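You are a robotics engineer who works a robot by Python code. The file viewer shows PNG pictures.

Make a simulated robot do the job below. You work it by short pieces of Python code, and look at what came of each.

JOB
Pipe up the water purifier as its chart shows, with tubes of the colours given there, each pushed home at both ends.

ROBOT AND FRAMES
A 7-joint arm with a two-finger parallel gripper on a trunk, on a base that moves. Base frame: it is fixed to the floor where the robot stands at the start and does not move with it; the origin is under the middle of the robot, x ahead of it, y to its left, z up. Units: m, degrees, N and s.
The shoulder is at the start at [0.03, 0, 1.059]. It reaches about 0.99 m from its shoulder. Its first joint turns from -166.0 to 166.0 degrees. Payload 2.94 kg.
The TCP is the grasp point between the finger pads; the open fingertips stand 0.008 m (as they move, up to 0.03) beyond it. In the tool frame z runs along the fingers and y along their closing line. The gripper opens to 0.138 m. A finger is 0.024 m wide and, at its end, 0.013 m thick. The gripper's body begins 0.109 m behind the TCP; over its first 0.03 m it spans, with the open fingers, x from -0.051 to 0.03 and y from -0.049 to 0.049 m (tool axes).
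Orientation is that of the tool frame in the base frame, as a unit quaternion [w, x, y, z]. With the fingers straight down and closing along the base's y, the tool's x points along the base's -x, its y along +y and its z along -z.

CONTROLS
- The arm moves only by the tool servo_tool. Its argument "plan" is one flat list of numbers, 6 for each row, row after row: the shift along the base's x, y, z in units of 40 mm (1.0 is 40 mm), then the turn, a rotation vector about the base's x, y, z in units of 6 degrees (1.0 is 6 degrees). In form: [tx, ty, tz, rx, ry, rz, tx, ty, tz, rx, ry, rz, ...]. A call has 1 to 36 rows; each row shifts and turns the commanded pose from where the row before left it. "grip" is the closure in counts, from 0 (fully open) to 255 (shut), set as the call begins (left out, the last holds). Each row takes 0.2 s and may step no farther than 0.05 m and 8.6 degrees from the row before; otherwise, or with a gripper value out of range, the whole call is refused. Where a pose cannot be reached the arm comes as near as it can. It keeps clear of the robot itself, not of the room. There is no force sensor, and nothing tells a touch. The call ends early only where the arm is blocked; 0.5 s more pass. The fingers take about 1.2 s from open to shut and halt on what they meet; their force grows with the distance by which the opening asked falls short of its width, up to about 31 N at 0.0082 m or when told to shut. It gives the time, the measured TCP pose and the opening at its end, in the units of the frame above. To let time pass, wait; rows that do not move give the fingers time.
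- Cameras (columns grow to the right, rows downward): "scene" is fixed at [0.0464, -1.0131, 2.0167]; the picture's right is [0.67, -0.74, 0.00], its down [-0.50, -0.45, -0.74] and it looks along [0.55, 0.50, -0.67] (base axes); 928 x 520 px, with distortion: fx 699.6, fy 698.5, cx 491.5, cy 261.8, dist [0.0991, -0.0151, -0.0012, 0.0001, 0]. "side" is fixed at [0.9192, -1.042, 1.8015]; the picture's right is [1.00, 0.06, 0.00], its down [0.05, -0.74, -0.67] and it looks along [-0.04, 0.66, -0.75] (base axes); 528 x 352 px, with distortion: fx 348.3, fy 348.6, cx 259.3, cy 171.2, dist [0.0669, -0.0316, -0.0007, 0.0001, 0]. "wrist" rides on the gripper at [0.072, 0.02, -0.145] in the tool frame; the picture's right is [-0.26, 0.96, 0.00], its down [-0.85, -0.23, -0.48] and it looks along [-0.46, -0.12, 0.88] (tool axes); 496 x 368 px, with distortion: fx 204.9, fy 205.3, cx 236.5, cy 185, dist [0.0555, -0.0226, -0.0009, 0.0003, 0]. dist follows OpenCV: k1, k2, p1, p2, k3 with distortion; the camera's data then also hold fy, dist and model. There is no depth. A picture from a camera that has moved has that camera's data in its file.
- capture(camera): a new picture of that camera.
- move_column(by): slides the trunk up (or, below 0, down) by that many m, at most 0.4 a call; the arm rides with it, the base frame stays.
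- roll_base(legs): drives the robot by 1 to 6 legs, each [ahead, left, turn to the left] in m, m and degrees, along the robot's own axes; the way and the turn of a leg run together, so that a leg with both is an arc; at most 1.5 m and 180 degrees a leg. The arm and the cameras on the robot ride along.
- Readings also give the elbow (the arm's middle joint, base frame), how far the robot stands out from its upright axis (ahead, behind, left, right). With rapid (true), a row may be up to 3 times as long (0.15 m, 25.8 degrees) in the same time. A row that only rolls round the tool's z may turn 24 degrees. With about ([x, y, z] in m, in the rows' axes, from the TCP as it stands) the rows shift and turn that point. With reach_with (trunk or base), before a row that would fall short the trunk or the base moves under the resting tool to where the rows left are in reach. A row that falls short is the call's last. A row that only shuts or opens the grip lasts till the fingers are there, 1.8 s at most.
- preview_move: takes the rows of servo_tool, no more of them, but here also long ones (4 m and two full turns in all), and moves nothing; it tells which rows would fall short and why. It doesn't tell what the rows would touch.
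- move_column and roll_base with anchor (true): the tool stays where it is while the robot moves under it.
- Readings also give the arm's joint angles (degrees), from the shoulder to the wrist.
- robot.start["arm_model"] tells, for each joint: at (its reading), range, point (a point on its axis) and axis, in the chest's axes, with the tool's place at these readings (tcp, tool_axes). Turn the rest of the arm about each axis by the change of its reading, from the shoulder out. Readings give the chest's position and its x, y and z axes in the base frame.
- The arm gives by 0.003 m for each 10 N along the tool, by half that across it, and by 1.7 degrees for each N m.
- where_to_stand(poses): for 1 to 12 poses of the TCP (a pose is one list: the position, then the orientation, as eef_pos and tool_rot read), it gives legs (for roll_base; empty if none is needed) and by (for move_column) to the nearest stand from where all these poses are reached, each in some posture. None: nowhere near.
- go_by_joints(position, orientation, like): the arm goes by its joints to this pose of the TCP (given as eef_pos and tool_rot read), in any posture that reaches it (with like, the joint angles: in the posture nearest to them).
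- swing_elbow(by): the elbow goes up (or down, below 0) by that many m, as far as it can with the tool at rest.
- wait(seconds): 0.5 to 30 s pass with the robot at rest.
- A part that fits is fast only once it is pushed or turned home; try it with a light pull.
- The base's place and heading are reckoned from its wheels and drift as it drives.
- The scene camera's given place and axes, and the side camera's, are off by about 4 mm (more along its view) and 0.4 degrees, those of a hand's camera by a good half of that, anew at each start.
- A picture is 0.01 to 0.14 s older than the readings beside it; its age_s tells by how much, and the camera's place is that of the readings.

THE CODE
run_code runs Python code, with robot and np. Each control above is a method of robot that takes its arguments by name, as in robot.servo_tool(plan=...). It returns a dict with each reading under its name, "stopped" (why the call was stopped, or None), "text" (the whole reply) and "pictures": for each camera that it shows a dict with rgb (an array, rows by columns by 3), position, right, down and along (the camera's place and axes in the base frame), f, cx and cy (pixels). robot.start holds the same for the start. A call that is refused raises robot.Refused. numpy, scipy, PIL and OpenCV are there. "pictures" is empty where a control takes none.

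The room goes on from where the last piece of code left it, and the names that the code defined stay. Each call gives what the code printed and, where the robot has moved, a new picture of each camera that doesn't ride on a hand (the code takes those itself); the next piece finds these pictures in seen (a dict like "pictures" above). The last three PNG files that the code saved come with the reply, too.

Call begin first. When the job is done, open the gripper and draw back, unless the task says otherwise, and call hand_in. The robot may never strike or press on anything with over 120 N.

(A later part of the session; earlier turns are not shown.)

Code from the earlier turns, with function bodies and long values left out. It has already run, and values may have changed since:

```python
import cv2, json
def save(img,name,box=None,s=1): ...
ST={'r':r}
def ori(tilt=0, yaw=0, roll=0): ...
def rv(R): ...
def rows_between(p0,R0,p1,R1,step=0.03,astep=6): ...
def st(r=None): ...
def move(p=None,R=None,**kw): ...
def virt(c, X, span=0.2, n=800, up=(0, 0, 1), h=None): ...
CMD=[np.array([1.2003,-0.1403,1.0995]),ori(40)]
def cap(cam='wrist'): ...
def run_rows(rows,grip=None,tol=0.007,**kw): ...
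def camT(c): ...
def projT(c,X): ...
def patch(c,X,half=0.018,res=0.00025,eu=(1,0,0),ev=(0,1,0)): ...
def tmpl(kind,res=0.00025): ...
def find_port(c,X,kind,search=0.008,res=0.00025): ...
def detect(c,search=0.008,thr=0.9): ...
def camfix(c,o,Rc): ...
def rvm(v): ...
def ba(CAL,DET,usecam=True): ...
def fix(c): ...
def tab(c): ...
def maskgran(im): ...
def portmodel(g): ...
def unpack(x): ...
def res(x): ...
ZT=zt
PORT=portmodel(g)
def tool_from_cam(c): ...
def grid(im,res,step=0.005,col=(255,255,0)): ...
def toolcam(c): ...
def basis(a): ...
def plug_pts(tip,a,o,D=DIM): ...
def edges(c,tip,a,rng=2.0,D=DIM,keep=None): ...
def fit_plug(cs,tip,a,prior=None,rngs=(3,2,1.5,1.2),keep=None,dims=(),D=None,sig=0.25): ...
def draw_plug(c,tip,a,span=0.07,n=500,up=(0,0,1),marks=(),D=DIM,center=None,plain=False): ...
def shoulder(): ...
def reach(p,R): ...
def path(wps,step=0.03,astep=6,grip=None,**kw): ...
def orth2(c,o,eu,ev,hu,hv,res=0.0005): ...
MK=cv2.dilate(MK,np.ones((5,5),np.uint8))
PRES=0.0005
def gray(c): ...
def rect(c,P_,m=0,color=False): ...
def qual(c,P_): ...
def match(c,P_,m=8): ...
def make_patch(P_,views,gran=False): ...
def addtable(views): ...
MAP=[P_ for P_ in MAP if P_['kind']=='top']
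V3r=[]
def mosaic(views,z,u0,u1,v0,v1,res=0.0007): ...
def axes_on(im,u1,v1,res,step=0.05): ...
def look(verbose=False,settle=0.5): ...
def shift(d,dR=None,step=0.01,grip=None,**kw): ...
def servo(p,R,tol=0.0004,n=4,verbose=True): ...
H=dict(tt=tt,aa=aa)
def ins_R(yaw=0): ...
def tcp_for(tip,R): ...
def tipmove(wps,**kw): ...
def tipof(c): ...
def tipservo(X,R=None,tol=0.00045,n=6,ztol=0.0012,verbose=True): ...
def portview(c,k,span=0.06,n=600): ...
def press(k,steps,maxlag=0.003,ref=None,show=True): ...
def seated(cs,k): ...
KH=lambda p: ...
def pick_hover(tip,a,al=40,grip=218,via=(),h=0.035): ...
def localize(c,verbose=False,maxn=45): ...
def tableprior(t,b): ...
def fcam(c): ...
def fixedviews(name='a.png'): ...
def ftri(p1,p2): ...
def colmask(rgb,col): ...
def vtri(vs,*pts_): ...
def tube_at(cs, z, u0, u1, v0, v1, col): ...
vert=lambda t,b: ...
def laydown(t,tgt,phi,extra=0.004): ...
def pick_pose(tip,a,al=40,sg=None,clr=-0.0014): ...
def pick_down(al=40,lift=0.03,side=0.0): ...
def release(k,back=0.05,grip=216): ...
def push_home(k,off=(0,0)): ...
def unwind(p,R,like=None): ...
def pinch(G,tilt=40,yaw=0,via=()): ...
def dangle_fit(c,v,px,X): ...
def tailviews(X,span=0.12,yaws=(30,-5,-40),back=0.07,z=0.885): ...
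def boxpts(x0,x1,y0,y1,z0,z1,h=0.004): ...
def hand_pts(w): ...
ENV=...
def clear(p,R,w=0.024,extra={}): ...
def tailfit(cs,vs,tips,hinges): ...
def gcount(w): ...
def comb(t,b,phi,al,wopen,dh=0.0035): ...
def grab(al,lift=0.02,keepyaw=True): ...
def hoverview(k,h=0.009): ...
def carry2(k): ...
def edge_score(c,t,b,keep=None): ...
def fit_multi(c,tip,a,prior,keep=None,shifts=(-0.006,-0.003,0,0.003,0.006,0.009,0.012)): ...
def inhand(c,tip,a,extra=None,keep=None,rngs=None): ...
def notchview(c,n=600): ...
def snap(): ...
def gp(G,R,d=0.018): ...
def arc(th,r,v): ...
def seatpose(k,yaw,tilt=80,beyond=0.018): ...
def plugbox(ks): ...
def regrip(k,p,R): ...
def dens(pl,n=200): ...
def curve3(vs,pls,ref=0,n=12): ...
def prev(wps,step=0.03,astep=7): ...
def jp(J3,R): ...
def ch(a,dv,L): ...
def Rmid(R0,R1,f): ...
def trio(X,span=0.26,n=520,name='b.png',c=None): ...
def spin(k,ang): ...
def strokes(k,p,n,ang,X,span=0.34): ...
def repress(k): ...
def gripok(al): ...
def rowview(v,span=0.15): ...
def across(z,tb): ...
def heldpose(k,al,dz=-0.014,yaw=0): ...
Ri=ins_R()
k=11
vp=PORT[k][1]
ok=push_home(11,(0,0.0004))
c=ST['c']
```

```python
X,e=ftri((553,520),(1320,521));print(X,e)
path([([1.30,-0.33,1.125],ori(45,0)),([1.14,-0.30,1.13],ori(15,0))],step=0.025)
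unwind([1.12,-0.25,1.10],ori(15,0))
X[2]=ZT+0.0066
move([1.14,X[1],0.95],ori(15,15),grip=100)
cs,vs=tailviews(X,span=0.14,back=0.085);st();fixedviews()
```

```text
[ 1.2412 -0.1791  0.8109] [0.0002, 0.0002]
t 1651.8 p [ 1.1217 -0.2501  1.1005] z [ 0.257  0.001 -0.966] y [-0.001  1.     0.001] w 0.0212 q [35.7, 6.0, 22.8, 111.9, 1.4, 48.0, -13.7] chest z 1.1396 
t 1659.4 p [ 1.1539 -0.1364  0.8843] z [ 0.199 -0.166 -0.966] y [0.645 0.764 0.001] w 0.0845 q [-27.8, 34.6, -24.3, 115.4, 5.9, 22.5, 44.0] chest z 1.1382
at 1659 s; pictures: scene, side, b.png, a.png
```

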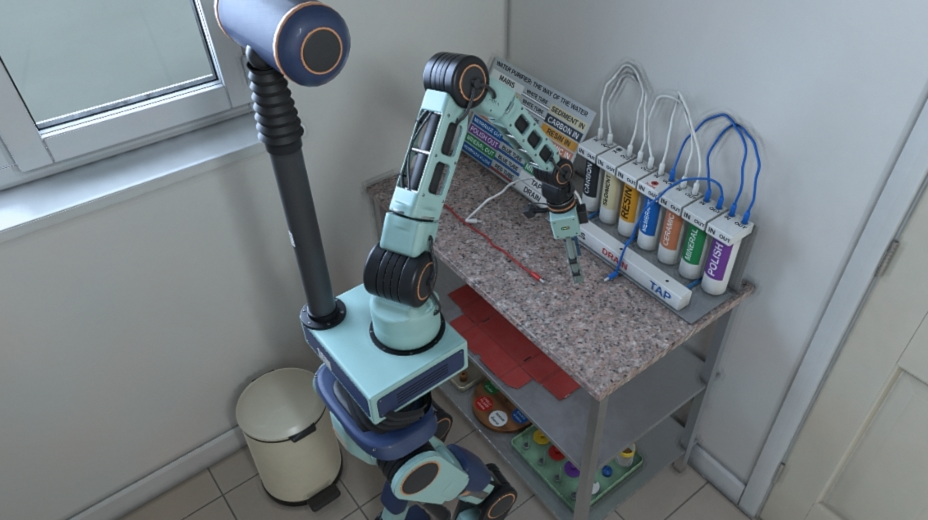

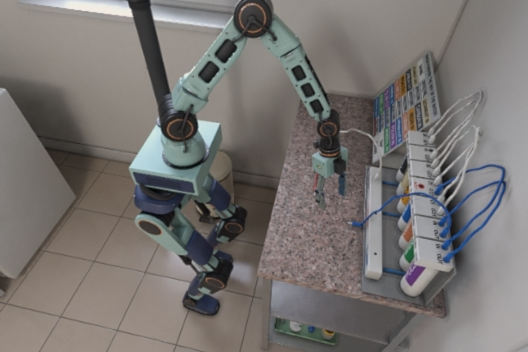

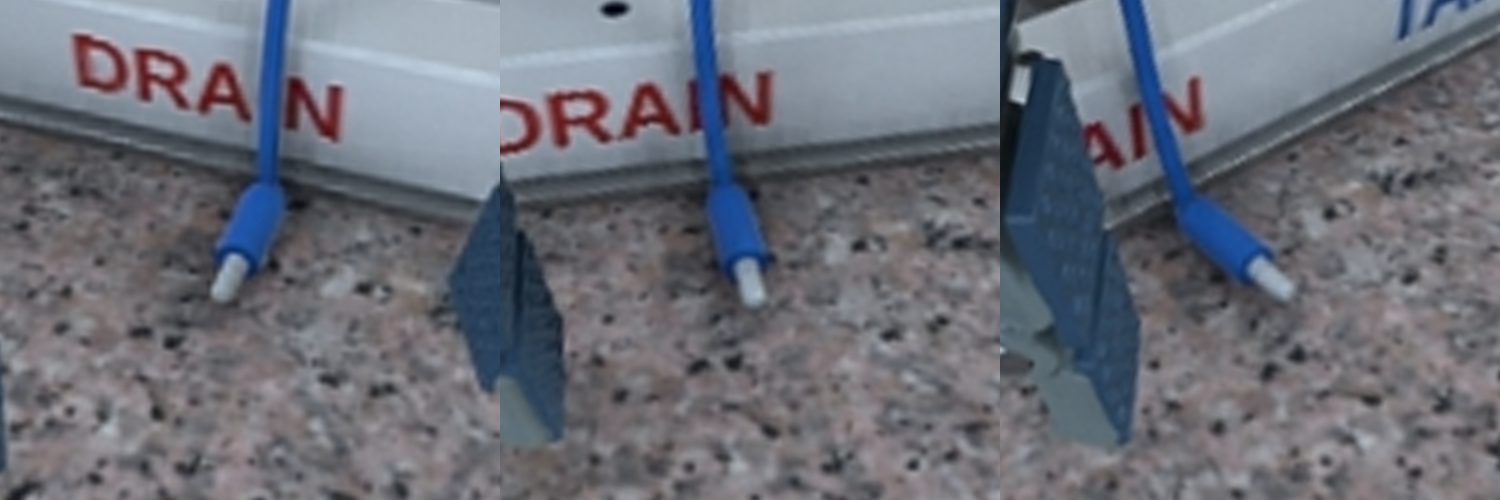

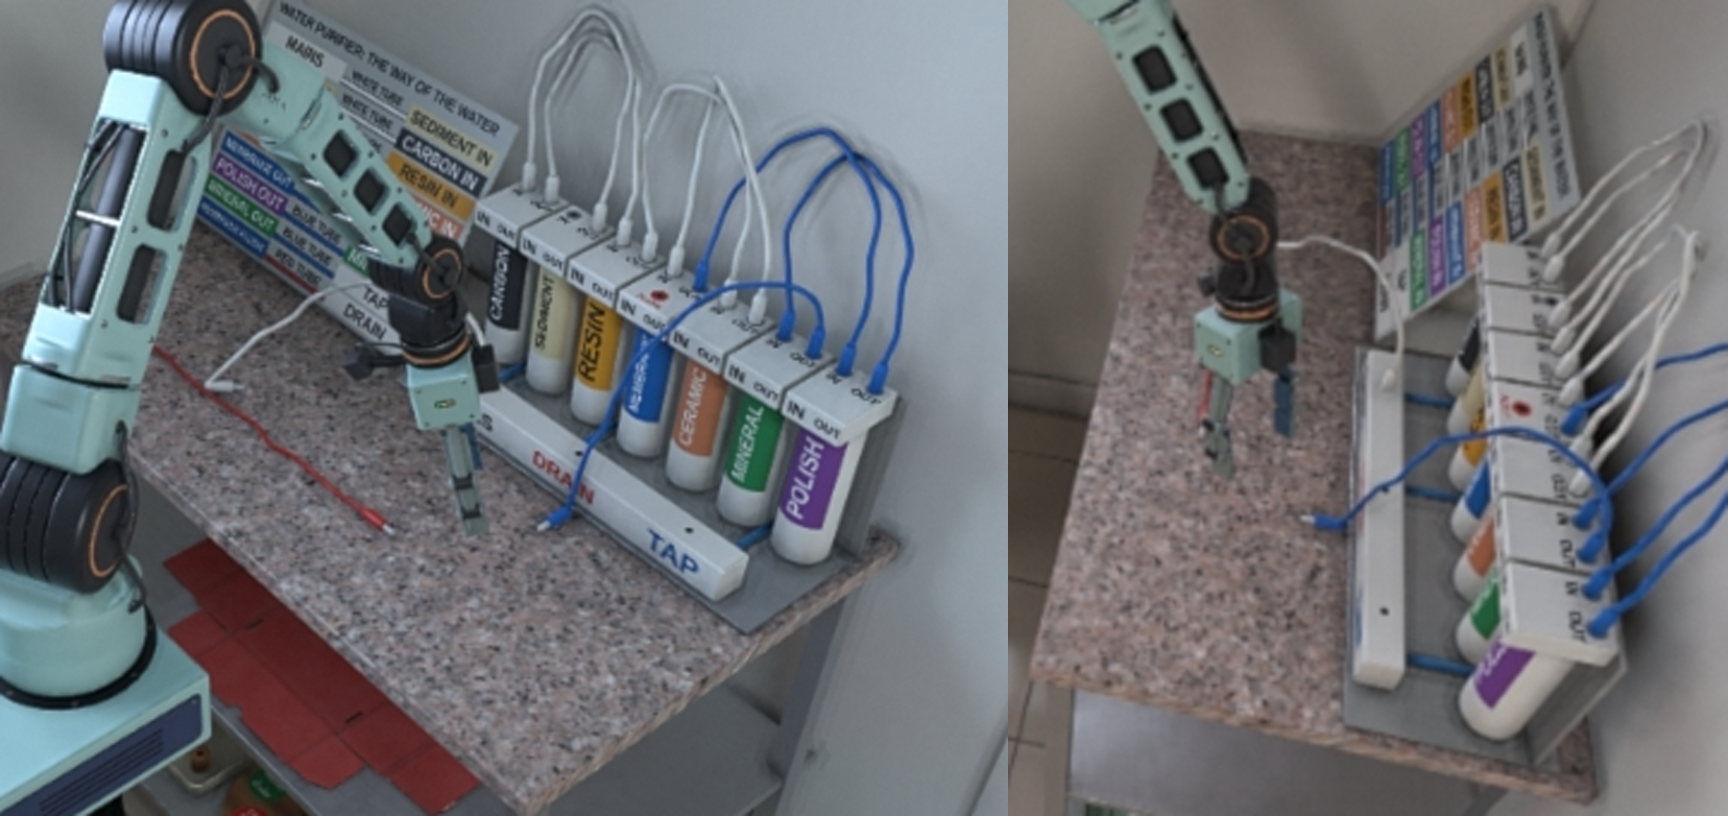

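```python
t,b=tailfit(cs,vs,[(222,298),(755,301),(1292,296)],[(268,192),(721,192),(1184,203)])
for al in (10,15,18,20,22):
    pp,Rp=pick_pose(t,[b[0],b[1],0],al);print(al,clear(pp,Rp,0.024),'%.3f'%reach(pp,Rp))
for pa,pb in [((574,503),(1347,519)),((590,450),(1383,488)),((620,400),(1420,455)),((660,340),(1470,432)),((720,295),(1530,433)),((790,286),(1590,470))]: print(ftri(pa,pb))
```

```text
0.0008 0.0012 [ 1.2228 -0.1771  0.8079] [-0.9996 -0.027  -0.0059] rms 0.92 [0.17 0.09 0.21] h 6.1 hinge [ 1.2693 -0.1759  0.8082] phi 182
10 {'finger': '6 plate, table -0', 'body': '22 heads, table 130', 'cam': '104 heads, table 166'} 0.638
15 {'finger': '4 block, table -0', 'body': '5 heads, table 126', 'cam': '85 heads, table 167'} 0.664
18 {'finger': '2 block, table -0', 'body': '-5 heads, table 123', 'cam': '74 heads, table 167'} 0.679
20 {'finger': '1 block, table -0', 'body': '-9 heads, table 121', 'cam': '66 heads, table 166'} 0.689
22 {'finger': '-0 block, table -0', 'body': '-14 heads, table 119', 'cam': '58 heads, table 166'} 0.699
(array([ 1.2677, -0.1805,  0.823 ]), [0.0016, 0.0016])
(array([ 1.2938, -0.1693,  0.8752]), [0.0016, 0.0016])
(array([ 1.3126, -0.178 ,  0.9437]), [0.0062, 0.0062])
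(array([ 1.3404, -0.1932,  1.0126]), [0.0036, 0.0036])
(array([ 1.3731, -0.2287,  1.069 ]), [0.001, 0.001])
(array([ 1.4091, -0.2769,  1.0898]), [0.0009, 0.0009])
at 1659 s; pictures: c.png
```

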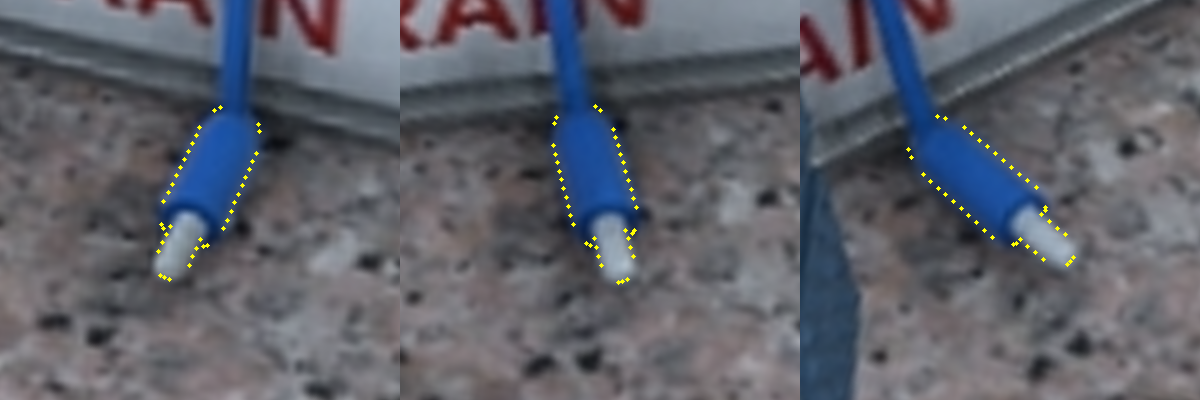

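```python
tB,bB=t,b
TAB={'table':((0.964,-0.41,0.7),(1.505,0.55,ZT))}
for yaw in (45,50,55,60,65):
    p,R=heldpose('T',10,yaw=yaw);print(yaw,p.round(3),'%.3f'%reach(p,R),{k_:v_.split(',')[0] for k_,v_ in clear(p,R,0.024,TAB).items()})
print([ (j.get('range') if isinstance(j,dict) else j) for j in (robot.start['arm_model']['joints'] if 'joints' in robot.start['arm_model'] else robot.start['arm_model'])])
```

```text
45 [ 1.286 -0.316  0.871] 0.597 {'finger': '3 block', 'body': '54 table', 'cam': '-16 table'}
50 [ 1.287 -0.318  0.871] 0.621 {'finger': '3 block', 'body': '56 table', 'cam': '-8 table'}
55 [ 1.289 -0.319  0.871] 0.645 {'finger': '3 block', 'body': '57 table', 'cam': '3 table'}
60 [ 1.29  -0.32   0.871] 0.668 {'finger': '3 block', 'body': '57 table', 'cam': '14 table'}
65 [ 1.292 -0.321  0.871] 0.692 {'finger': '3 block', 'body': '57 table', 'cam': '25 table'}
['at', 'range', 'point', 'axis', 'slides', 'tcp', 'tool_axes']
at 1659 s; pictures: none, as the robot has not moved
```

```python
print(robot.start['arm_model']['range'])
move([1.15,-0.177,0.89],ori(5,0),grip=gcount(0.03))
comb(tB,bB,181,10,0.026);st()
```

```text
[[-164.0, 164.0], [-84.0, 118.0], [-147.0, 147.0], [2.0, 147.0], [-164.0, 164.0], [-115.0, 115.0], [-172.0, 172.0]]
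{'finger': '6 plate, table 4', 'body': '22 heads, table 134', 'cam': '105 heads, table 171'} {'finger': '6 plate, table 0', 'body': '22 heads, table 131', 'cam': '104 heads, table 167'}
at [0.2 0.3 3.8]
plug [ 1.2243 -0.1778  0.8086] [-0.9872 -0.1591  0.0057] rms 0.89
t 1669.5 p [ 1.2564 -0.1758  0.8345] z [-0.172 -0.004 -0.985] y [-0.02  1.   -0.  ] w 0.0206 q [1.6, 61.5, -1.3, 64.3, 0.7, 64.0, -3.3] chest z 1.1382
at 1670 s; pictures: scene, side, b.png
```

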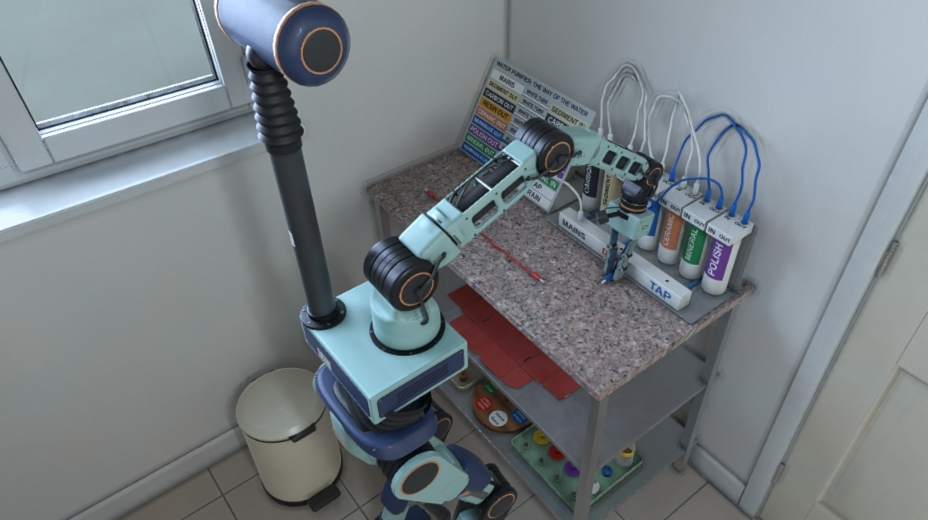

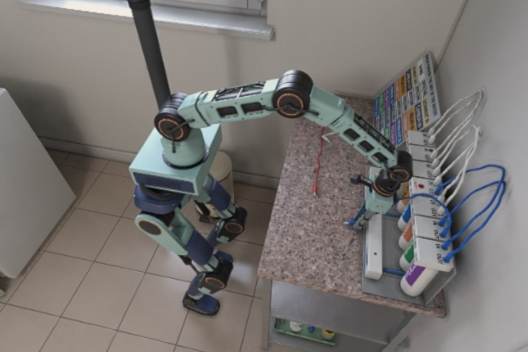

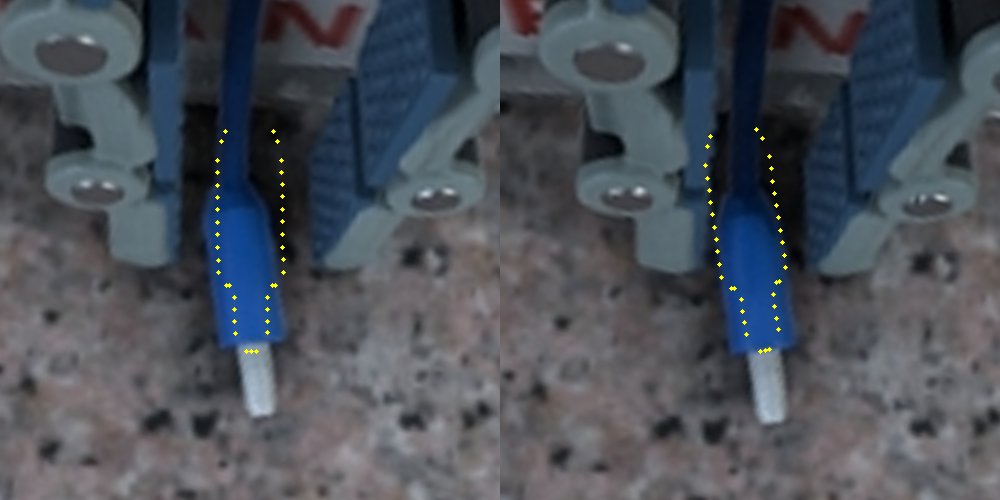

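```python
c=look();t2,b2,info=fit_multi(c,np.array([1.210,-0.1785,ZT+0.0066]),np.array([-0.995,-0.08,0]),tableprior,None)
print(t2,b2,info['rms'],info['n']);ST['plug']=(t2,b2)
save(draw_plug(c,t2,b2,0.1,600,up=-b2),'b.png')
```

```text
scores [(40.9, -0.7), (40.8, -0.7), (40.8, -0.7), (24.8, 4.8), (23.3, -6.6)]
[ 1.2108 -0.1795  0.8086] [-0.9895 -0.1445  0.0043] 0.7656239892428046 [39]
at 1670 s; pictures: scene, side, b.png
```

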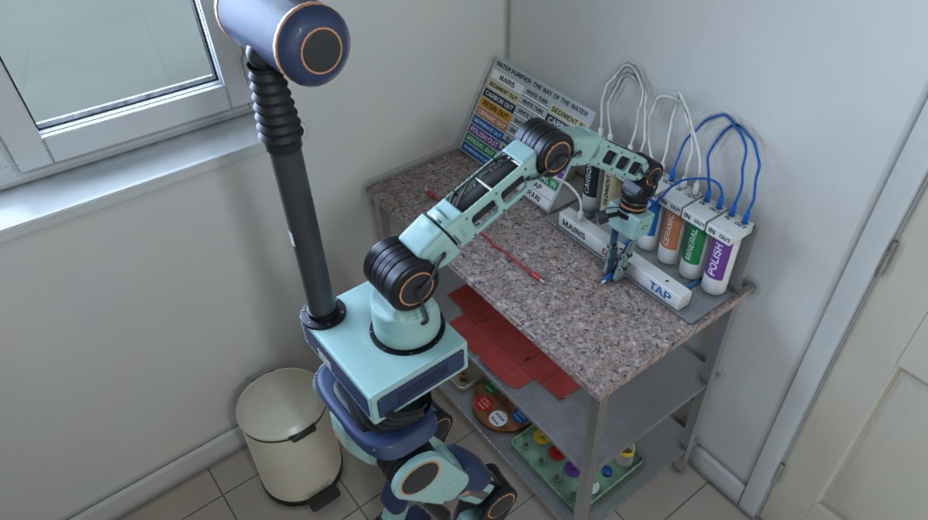

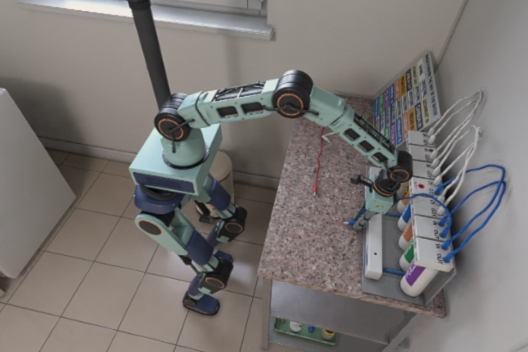

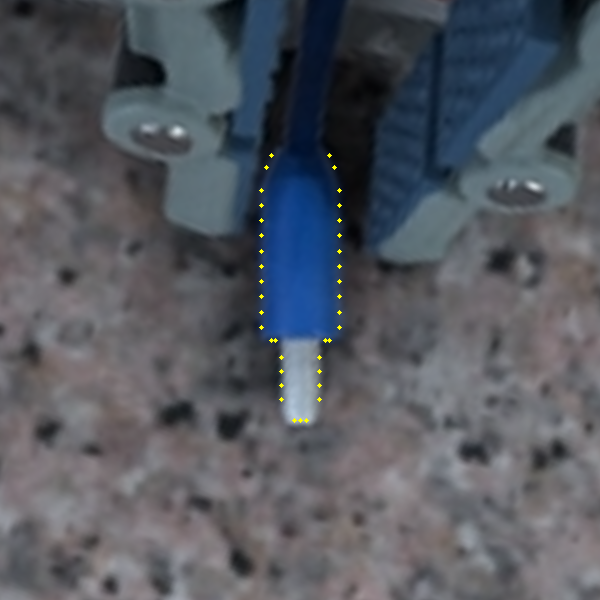

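```python
tip,a=ST['plug'];c=ST['c'];x=np.array([np.cos(np.radians(184)),np.sin(np.radians(184)),0]);tip2=tip-0.028*a+0.028*x
pp,Rp=pick_pose([tip2[0],tip2[1],ZT+0.0065],x,10)
shift(pp+[0,0,0.003]-c['p'],rvm(rv(Rp@c['R'].T)),step=0.005);c=look()
t2,b2,info=fit_multi(c,tip,a,tableprior,None);print(t2,b2,info['rms'],info['n'],((t2-tip)*1000).round(1));ST['plug']=(t2,b2)
if np.linalg.norm(t2-tip)<0.004 and info['rms']<1.1: grab(10);print(gripok(10))
else: save(draw_plug(c,t2,b2,0.1,600,up=-b2),'b.png')
```

```text
scores [(43.6, 0.1), (43.6, 0.2), (41.9, 0.1), (25.3, 5.6), (23.2, 10.8)]
[ 1.2106 -0.1796  0.8086] [-0.9889 -0.1488  0.0038] 0.8313230689789725 [39] [-0.1 -0.1 -0. ]
{'finger': '17 plate, table 0', 'body': '34 heads, table 131', 'cam': '117 heads, table 167'}
down [ 0.42 -0.18  0.03]
  scores [(29.5, 0.5), (14.4, -0.9), (14.0, 9.1), (13.8, 2.8), (10.9, 4.9)]
w 0.0124 tt [0.0297 0.0008 0.0276] alpha 9.6 [ 0.9859 -0.0085  0.1673] rms 0.67 [26] tip beyond fingers 17.5
True
at 1675 s; pictures: scene, side, b.png
```

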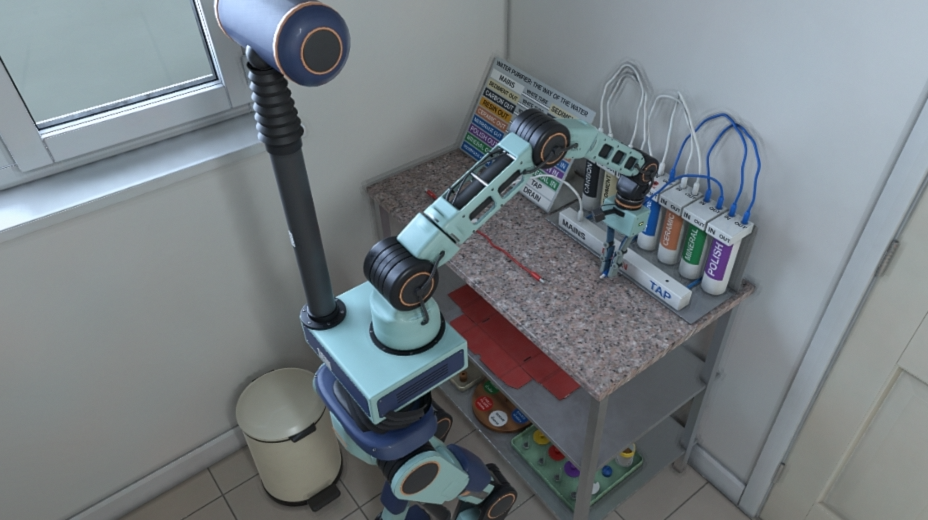

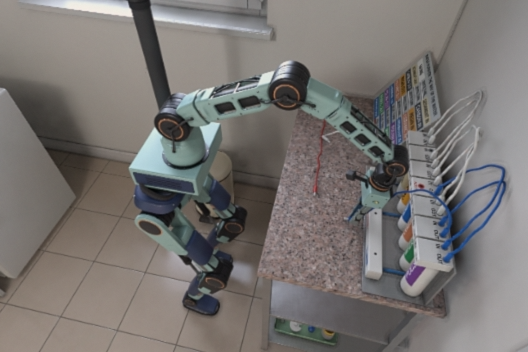

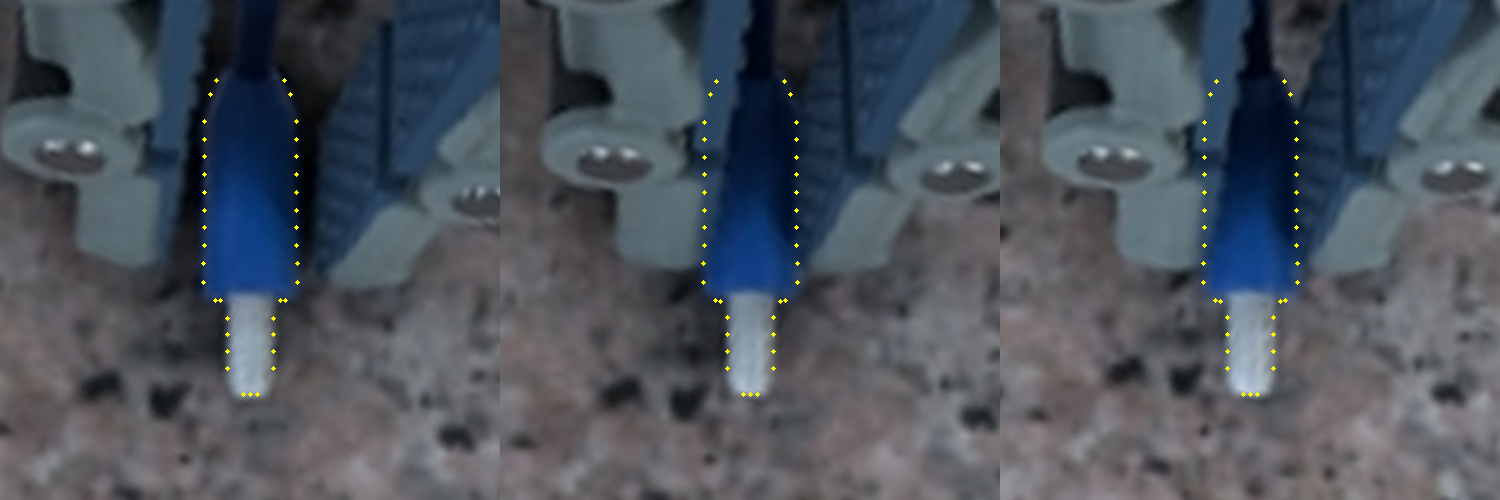

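```python
def tiprows(wps,step=0.02,astep=5):
    p,R=CMD[0].copy(),CMD[1].copy();t=p+R@H['tt'];rows=[];mins=[]
    for t1,R1 in wps:
        t1=np.array(t1,float);p1=t1-R1@H['tt'];rows+=rows_between(p,R,p1,R1,0.08,15);mins.append(('%.3f'%reach(p1,R1),{k_:v_.split(',')[0] for k_,v_ in clear(p1,R1,0.014,TAB).items()}));p,R=p1,R1
    return rows,mins
Ri=ins_R(60)
wps=[([1.20,-0.22,0.89],ori(12,8)),([1.22,-0.28,0.92],ori(45,30)),([1.28,-0.305,0.91],ins_R(55)),(PORT['T']+[0,0,0.018],Ri),(PORT['T']+[0,0,-0.014],Ri)]
rows,mins=tiprows(wps)
for m in mins: print(m)
r=robot.preview_move(plan=[float(x) for row in rows for x in row]);print(r['text'][:1500])
```

```text
('0.508', {'finger': '61 block', 'body': '118 heads', 'cam': '200 heads'})
('0.448', {'finger': '91 block', 'body': '170 heads', 'cam': '176 table'})
('0.612', {'finger': '71 cart', 'body': '120 heads', 'cam': '57 table'})
('0.660', {'finger': '35 block', 'body': '84 block', 'cam': '23 table'})
('0.670', {'finger': '3 block', 'body': '58 table', 'cam': '14 table'})
every row is in reach
at 1675 s; pictures: scene, side
```

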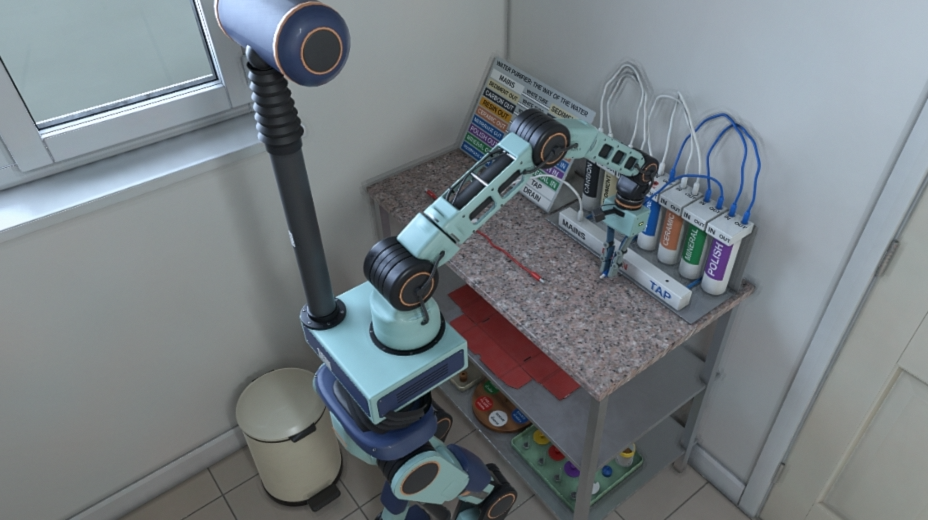

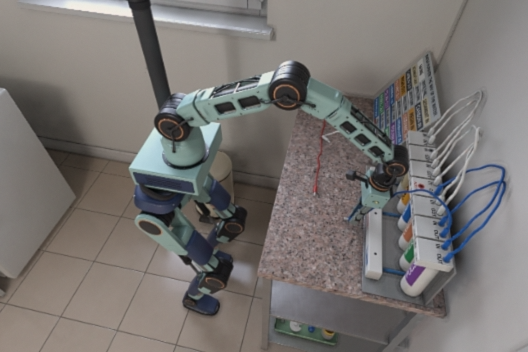

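```python
tipmove([([1.195,-0.215,0.88],ori(12,8)),([1.21,-0.28,0.905],ori(45,30)),([1.27,-0.305,0.90],ins_R(55)),(PORT['T']+[0,0,0.035],Ri)],step=0.02,astep=5)
c=look(True);t,b=tipof(c);print(t-PORT['T'],b);st()
save(np.hstack([cv2.resize(c['rgb'][::-1,::-1],(809,600),interpolation=cv2.INTER_CUBIC),portview(c,'T')]),'c.png');fixedviews()
```

```text
fix n 2 shift [0.13 0.28 0.21] [-0.01 -0.   -0.  ] rms 0.39 sd [0.34 0.61 0.25]
[-0.0023  0.0023  0.037 ] [ 0.0047  0.0056 -1.    ]
t 1681.4 p [ 1.2893 -0.3201  0.9216] z [ 0.5    0.851 -0.162] y [-0.861  0.508  0.007] w 0.0124 q [68.7, 98.2, 72.9, 59.5, -0.4, 65.7, -106.1] chest z 1.1382
at 1681 s; pictures: scene, side, c.png, a.png
```

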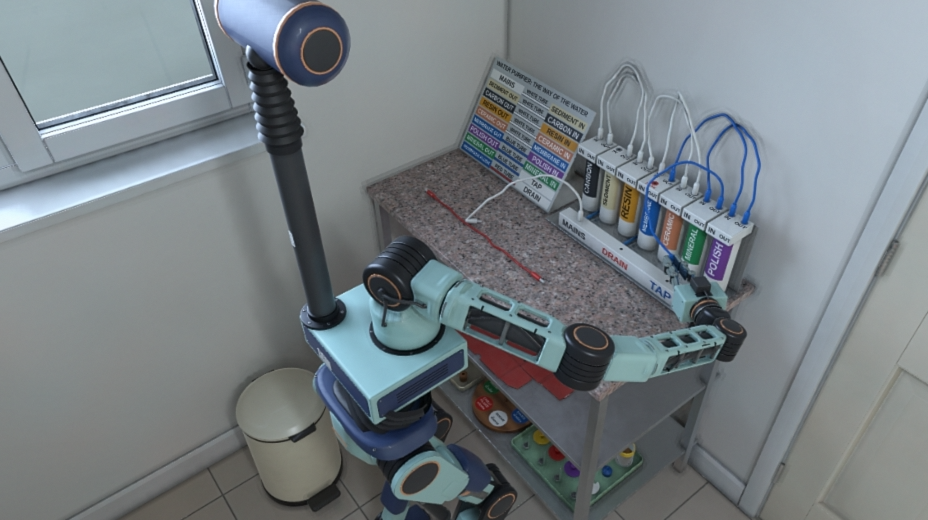

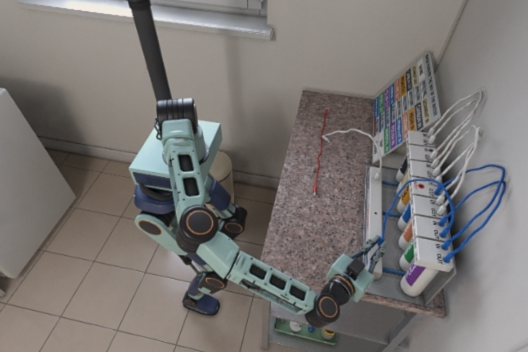

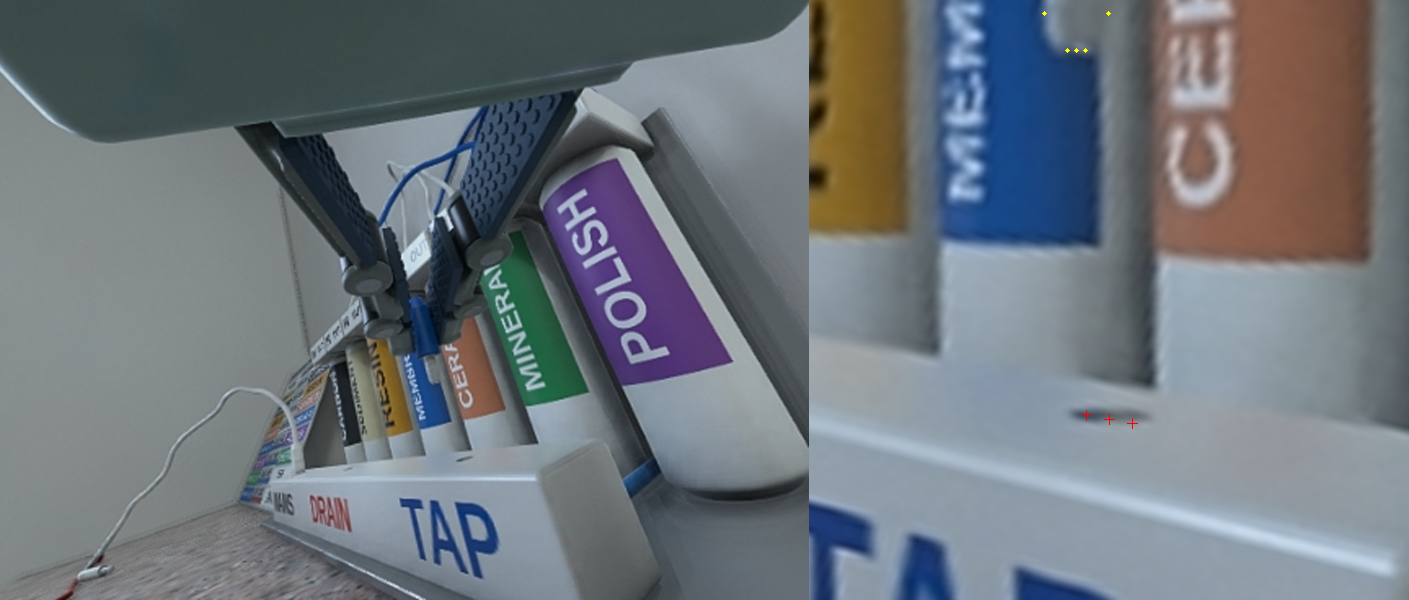

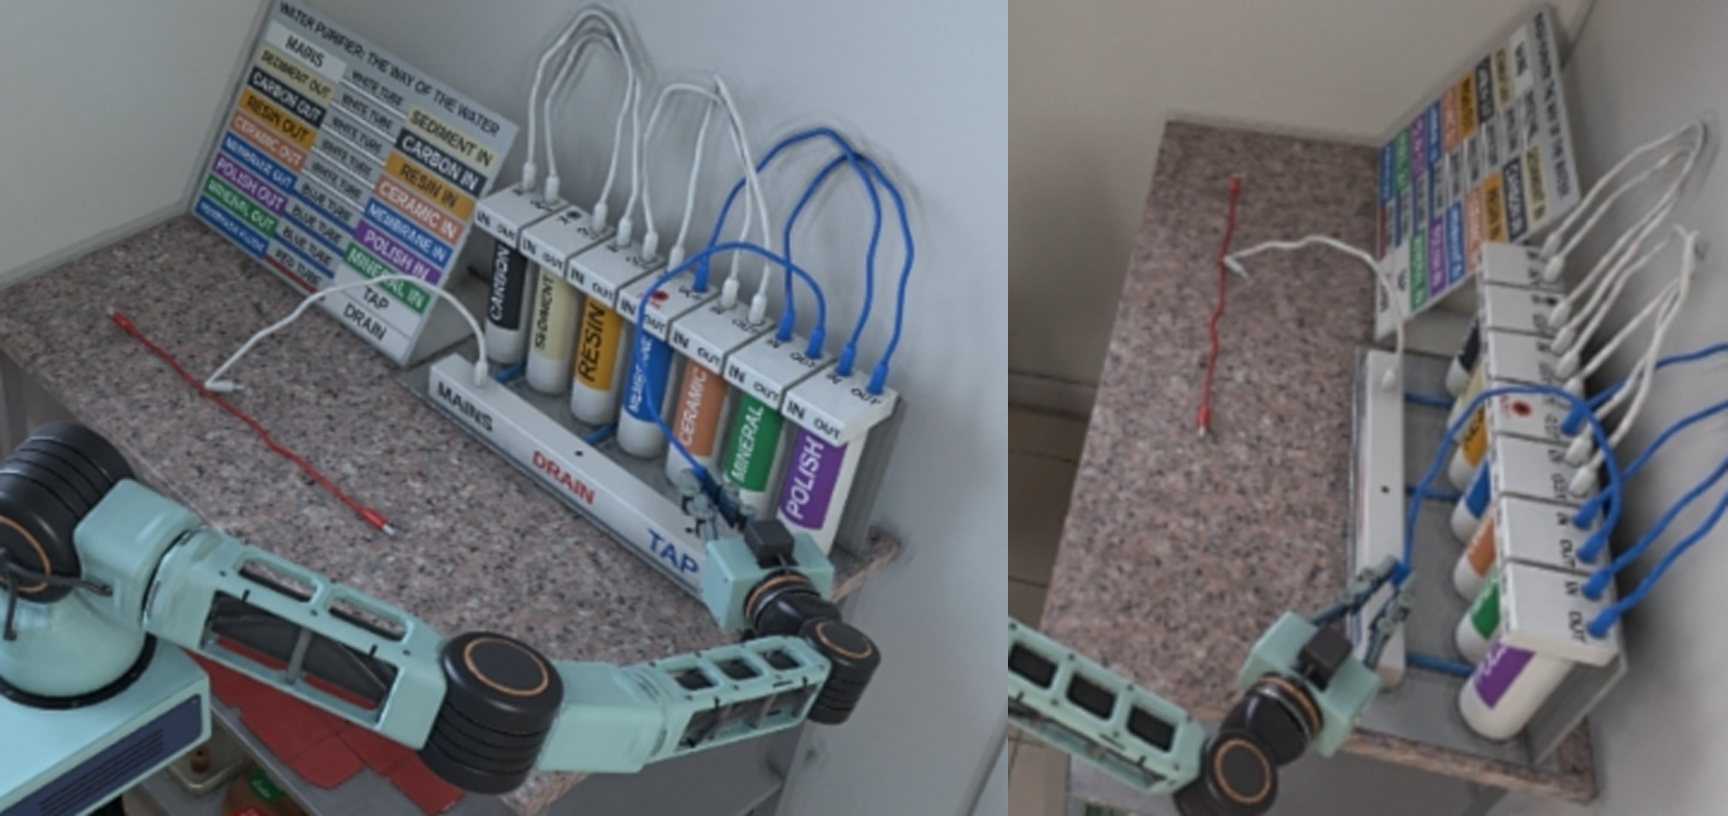

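```python
c=ST['c'];XM=np.array([P_['X'] for P_ in MAP]);print(len(MAP),MAP[0].keys())
im=cv2.resize(c['rgb'],None,fx=3,fy=3,interpolation=cv2.INTER_CUBIC)
for P_,p in zip(MAP,projT(c,XM)):
    if 8<p[0]<488 and 8<p[1]<300 and (P_['X']-camT(c)[0])@camT(c)[1][:,2]>0:
        d,cs_=qual(c,P_);m=match(c,P_,6) if cs_>0.1 else None
        cv2.circle(im,(int(p[0]*3+1),int(p[1]*3+1)),4,(0,255,0) if m is not None else (255,0,0),1)
        if m is not None: print(P_['X'].round(3),'%.2f %.2f'%(d,cs_),(m-p).round(2))
lo,hi=map(np.array,ENV['block'])
for a_,b_ in [((lo[0],lo[1],hi[2]),(lo[0],hi[1],hi[2])),((lo[0],lo[1],hi[2]),(hi[0],lo[1],hi[2])),((lo[0],lo[1],0.806),(lo[0],lo[1],hi[2])),((hi[0],lo[1],0.806),(hi[0],lo[1],hi[2]))]:
    for p in projT(c,np.linspace(a_,b_,30)): cv2.circle(im,(int(p[0]*3+1),int(p[1]*3+1)),1,(255,255,0),-1)
save(im[::-1,::-1].copy(),'b.png')
```

```text
296 dict_keys(['X', 'eu', 'ev', 'hu', 'hv', 'kind', 't', 'ref'])
[ 1.282 -0.15   0.829] 0.31 0.28 [0.09 0.16]
[ 1.282 -0.275  0.829] 0.19 0.45 [-0.07 -0.11]
at 1681 s; pictures: b.png
```

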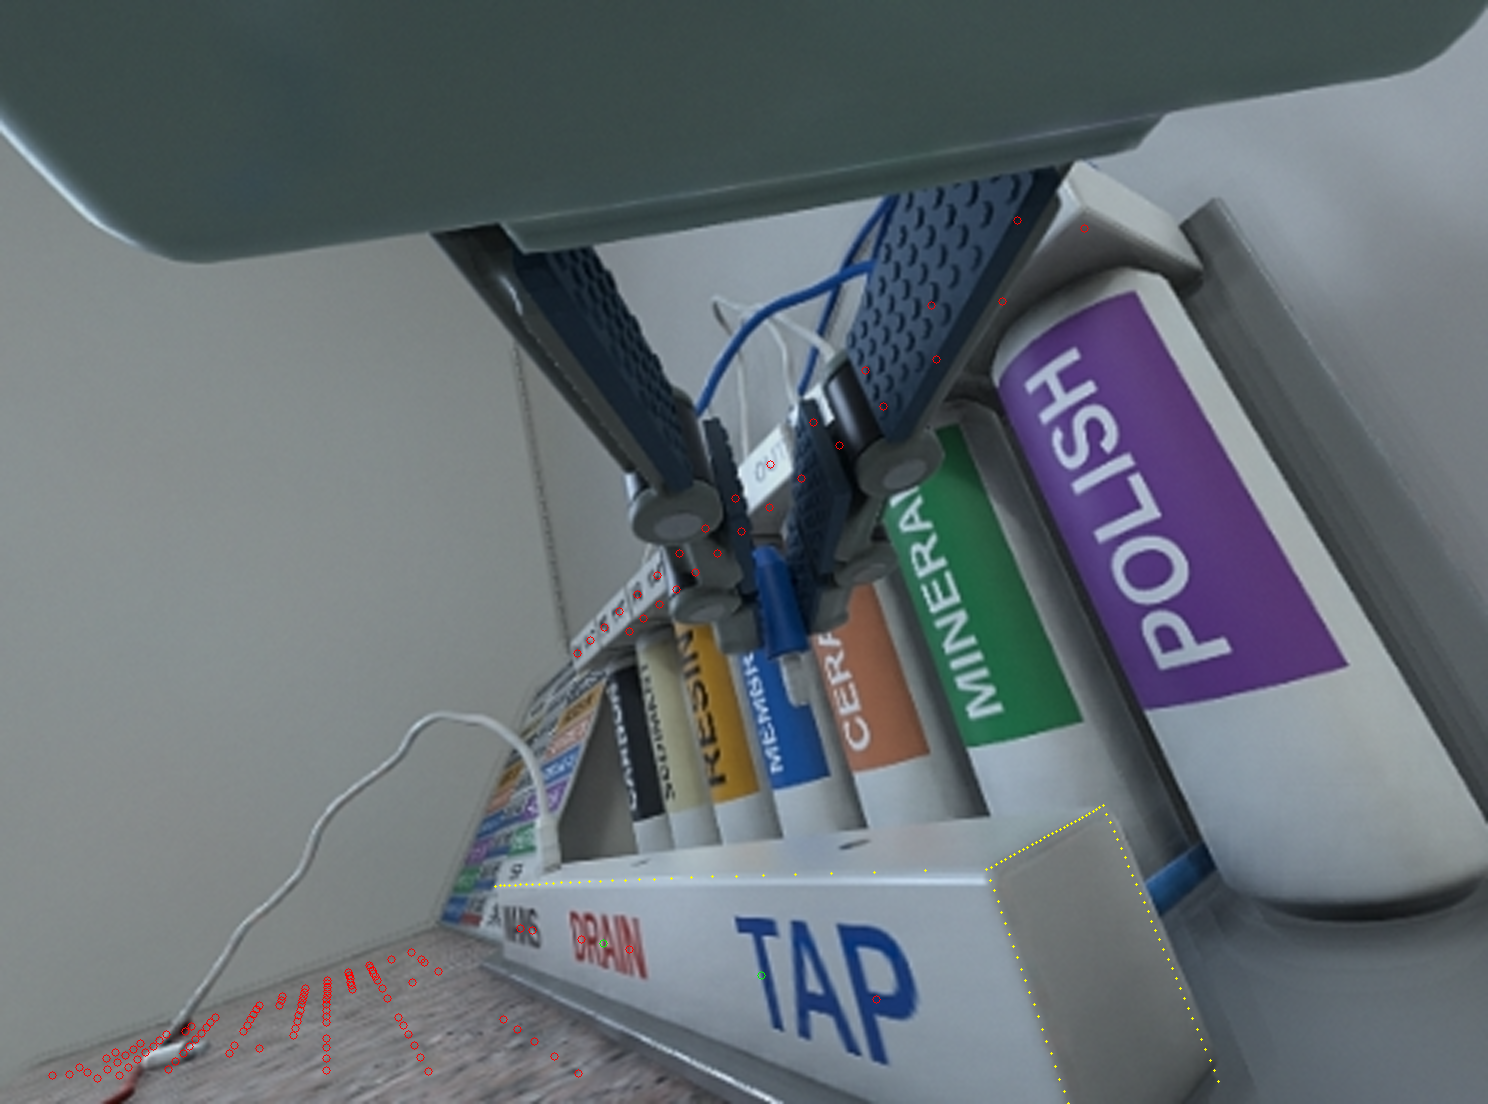

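```python
c=tipservo(PORT['T']+[0,0,0.030],tol=0.0005);im0=draw_plug(c,*tipof(c),0.06,600,center=PORT['T']+[0,0,0.018],marks=[PORT['T']+0.0036*np.array([np.cos(a_),np.sin(a_),0]) for a_ in np.radians([60,150,240,330])])
shift([0,0,-0.02],step=0.008);c=look(True);t,b=tipof(c);print(((t-PORT['T'])*1000).round(2),np.degrees(b[:2]))
save(np.hstack([im0,portview(c,'T')]),'c.png')
s_=fcam(cap('scene'));d_=fcam(cap('side'));Xc=camT(c)[0]
save(np.hstack([virt(s_,Xc,0.4,600)['rgb'],virt(d_,Xc,0.4,600)['rgb']]),'b.png');st();print(Xc)
```

```text
tip e [ 0.97 -2.07 -4.95] [-0.33  0.19  0.  ] n 0 [0.7 0.7 0.7]
 tip e [ 1.63  0.05 -2.05] [-0.28  0.29  0.  ] n 3 [0.42 0.68 0.26]
 tip e [-0.35 -0.9  -0.44] [-0.33  0.28  0.  ] n 3 [0.47 0.77 0.27]
 tip e [0.7  0.68 0.37] [-0.27  0.25  0.  ] n 2 [0.55 0.89 0.31]
 tip e [-0.79  0.4  -0.65] [-0.23  0.26  0.  ] n 2 [0.58 0.96 0.33]
 tip e [-0.79  1.45  2.65] [-0.21  0.25  0.  ] n 0 [0.7 0.7 0.7]
 tip e [-0.04 -1.79 -1.27] [-0.28  0.12  0.  ] n 3 [0.4  0.65 0.25]
fix n 1 shift [-1.24  0.83  1.41] [ 0.01 -0.    0.01] rms 1.04 sd [0.85 1.23 0.28]
[-0.19  1.01 11.59] [0.2497 0.3405]
t 1689.9 p [ 1.2912 -0.3202  0.8946] z [ 0.49   0.857 -0.16 ] y [-0.868  0.497  0.008] w 0.0124 q [66.3, 100.7, 72.3, 54.5, -0.7, 68.1, -108.0] chest z 1.1382 
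[ 1.1983 -0.4416  0.8519]
at 1690 s; pictures: scene, side, c.png, b.png
```

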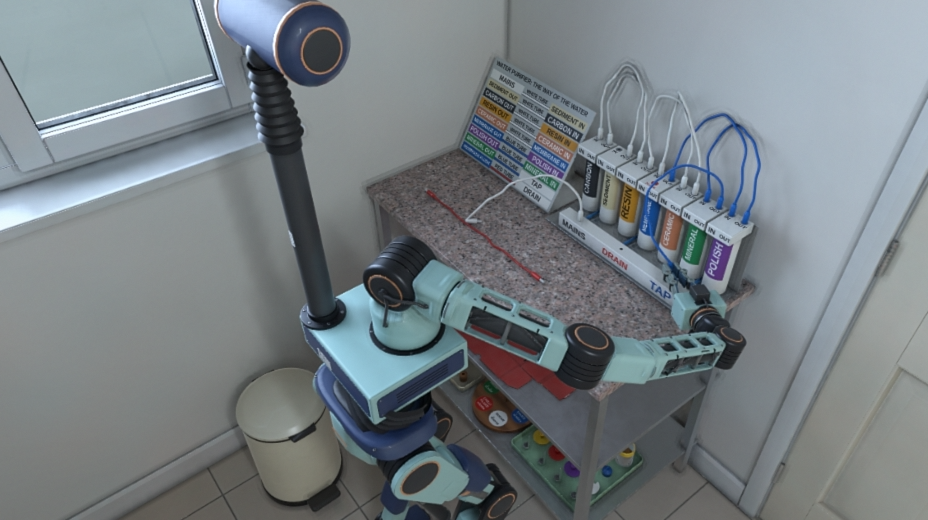

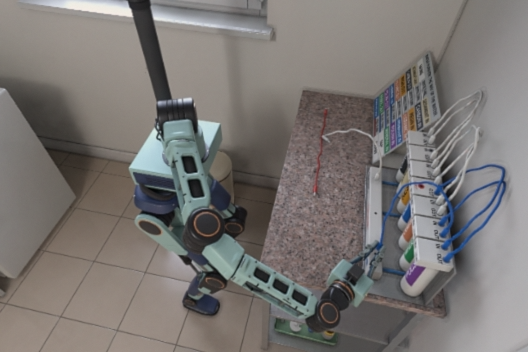

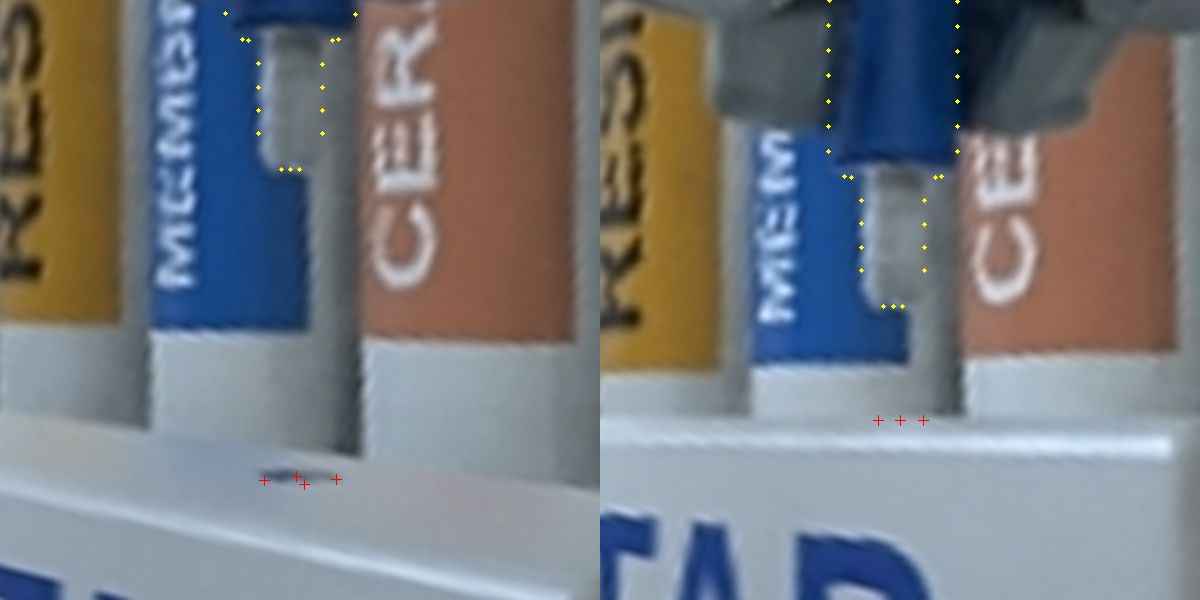

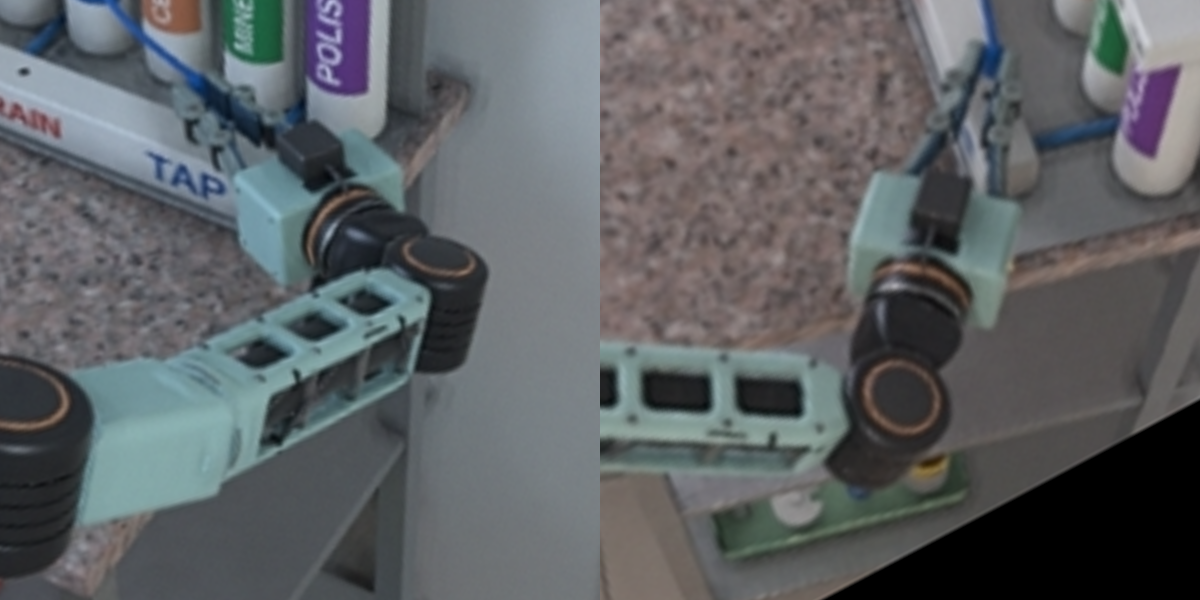

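```python
refs={id(P_['ref']):P_['ref'] for P_ in MAP};refs=list(refs.values());print(len(refs),len(V3r),PRES)
pool=refs+[c_ for c_ in V3r if all(c_ is not r_ for r_ in refs)]
def seesit(c_,X):
    o,Rc_=camT(c_);p=projT(c_,X)[0]
    return (np.array(X)-o)@Rc_[:,2]>0 and 12<p[0]<484 and 12<p[1]<356 and not MK[int(p[1]),int(p[0])]
ims=[]
for X in ([1.376,-0.361,0.90],[1.2818,-0.30,0.829]):
    L_=[(np.linalg.norm(camT(c_)[0]-X),i) for i,c_ in enumerate(pool) if seesit(c_,X)];L_.sort()
    print([(i,round(d,2),camT(pool[i])[0].round(2).tolist()) for d,i in L_[:6]])
    row=[virt(pool[i],X,0.2,300)['rgb'] for d,i in L_[:5]];row+=[np.zeros((300,300,3),np.uint8)]*(5-len(row));ims.append(np.hstack(row))
save(np.vstack(ims),'b.png')
print([(P_['X'].round(3).tolist(),P_['hu'],P_['hv'],P_['eu'],P_['ev'],P_['kind']) for P_ in MAP if abs(P_['X'][0]-1.2818)<0.001 and P_['X'][2]>0.81][:8])
```

```text
32 12 0.0005
[(4, np.float64(0.3), [1.27, -0.3, 1.17]), (3, np.float64(0.3), [1.27, -0.28, 1.17]), (17, np.float64(0.31), [1.13, -0.26, 1.05]), (2, np.float64(0.38), [1.28, -0.12, 1.18]), (16, np.float64(0.38), [1.15, -0.08, 1.03]), (8, np.float64(0.44), [1.09, -0.04, 0.98])]
[(17, np.float64(0.27), [1.13, -0.26, 1.05]), (31, np.float64(0.28), [1.14, -0.26, 1.07]), (12, np.float64(0.29), [1.15, -0.15, 1.04]), (9, np.float64(0.3), [1.06, -0.18, 0.98]), (11, np.float64(0.3), [1.14, -0.13, 1.04]), (15, np.float64(0.31), [1.15, -0.11, 1.04])]
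[([1.282, 0.0, 0.829], 26, 28, array([0., 0., 1.]), array([0., 1., 0.]), 'block'), ([1.282, -0.03, 0.829], 26, 28, array([0., 0., 1.]), array([0., 1., 0.]), 'block'), ([1.282, -0.12, 0.829], 26, 28, array([0., 0., 1.]), array([0., 1., 0.]), 'block'), ([1.282, -0.15, 0.829], 26, 28, array([0., 0., 1.]), array([0., 1., 0.]), 'block'), ([1.282, -0.18, 0.829], 26, 28, array([0., 0., 1.]), array([0., 1., 0.]), 'block'), ([1.282, -0.275, 0.829], 26, 28, array([0., 0., 1.]), array([0., 1., 0.]), 'block'), ([1.281, -0.32, 0.829], 26, 28, array([0., 0., 1.]), array([0., 1., 0.]), 'block')]
at 1690 s; pictures: b.png
```

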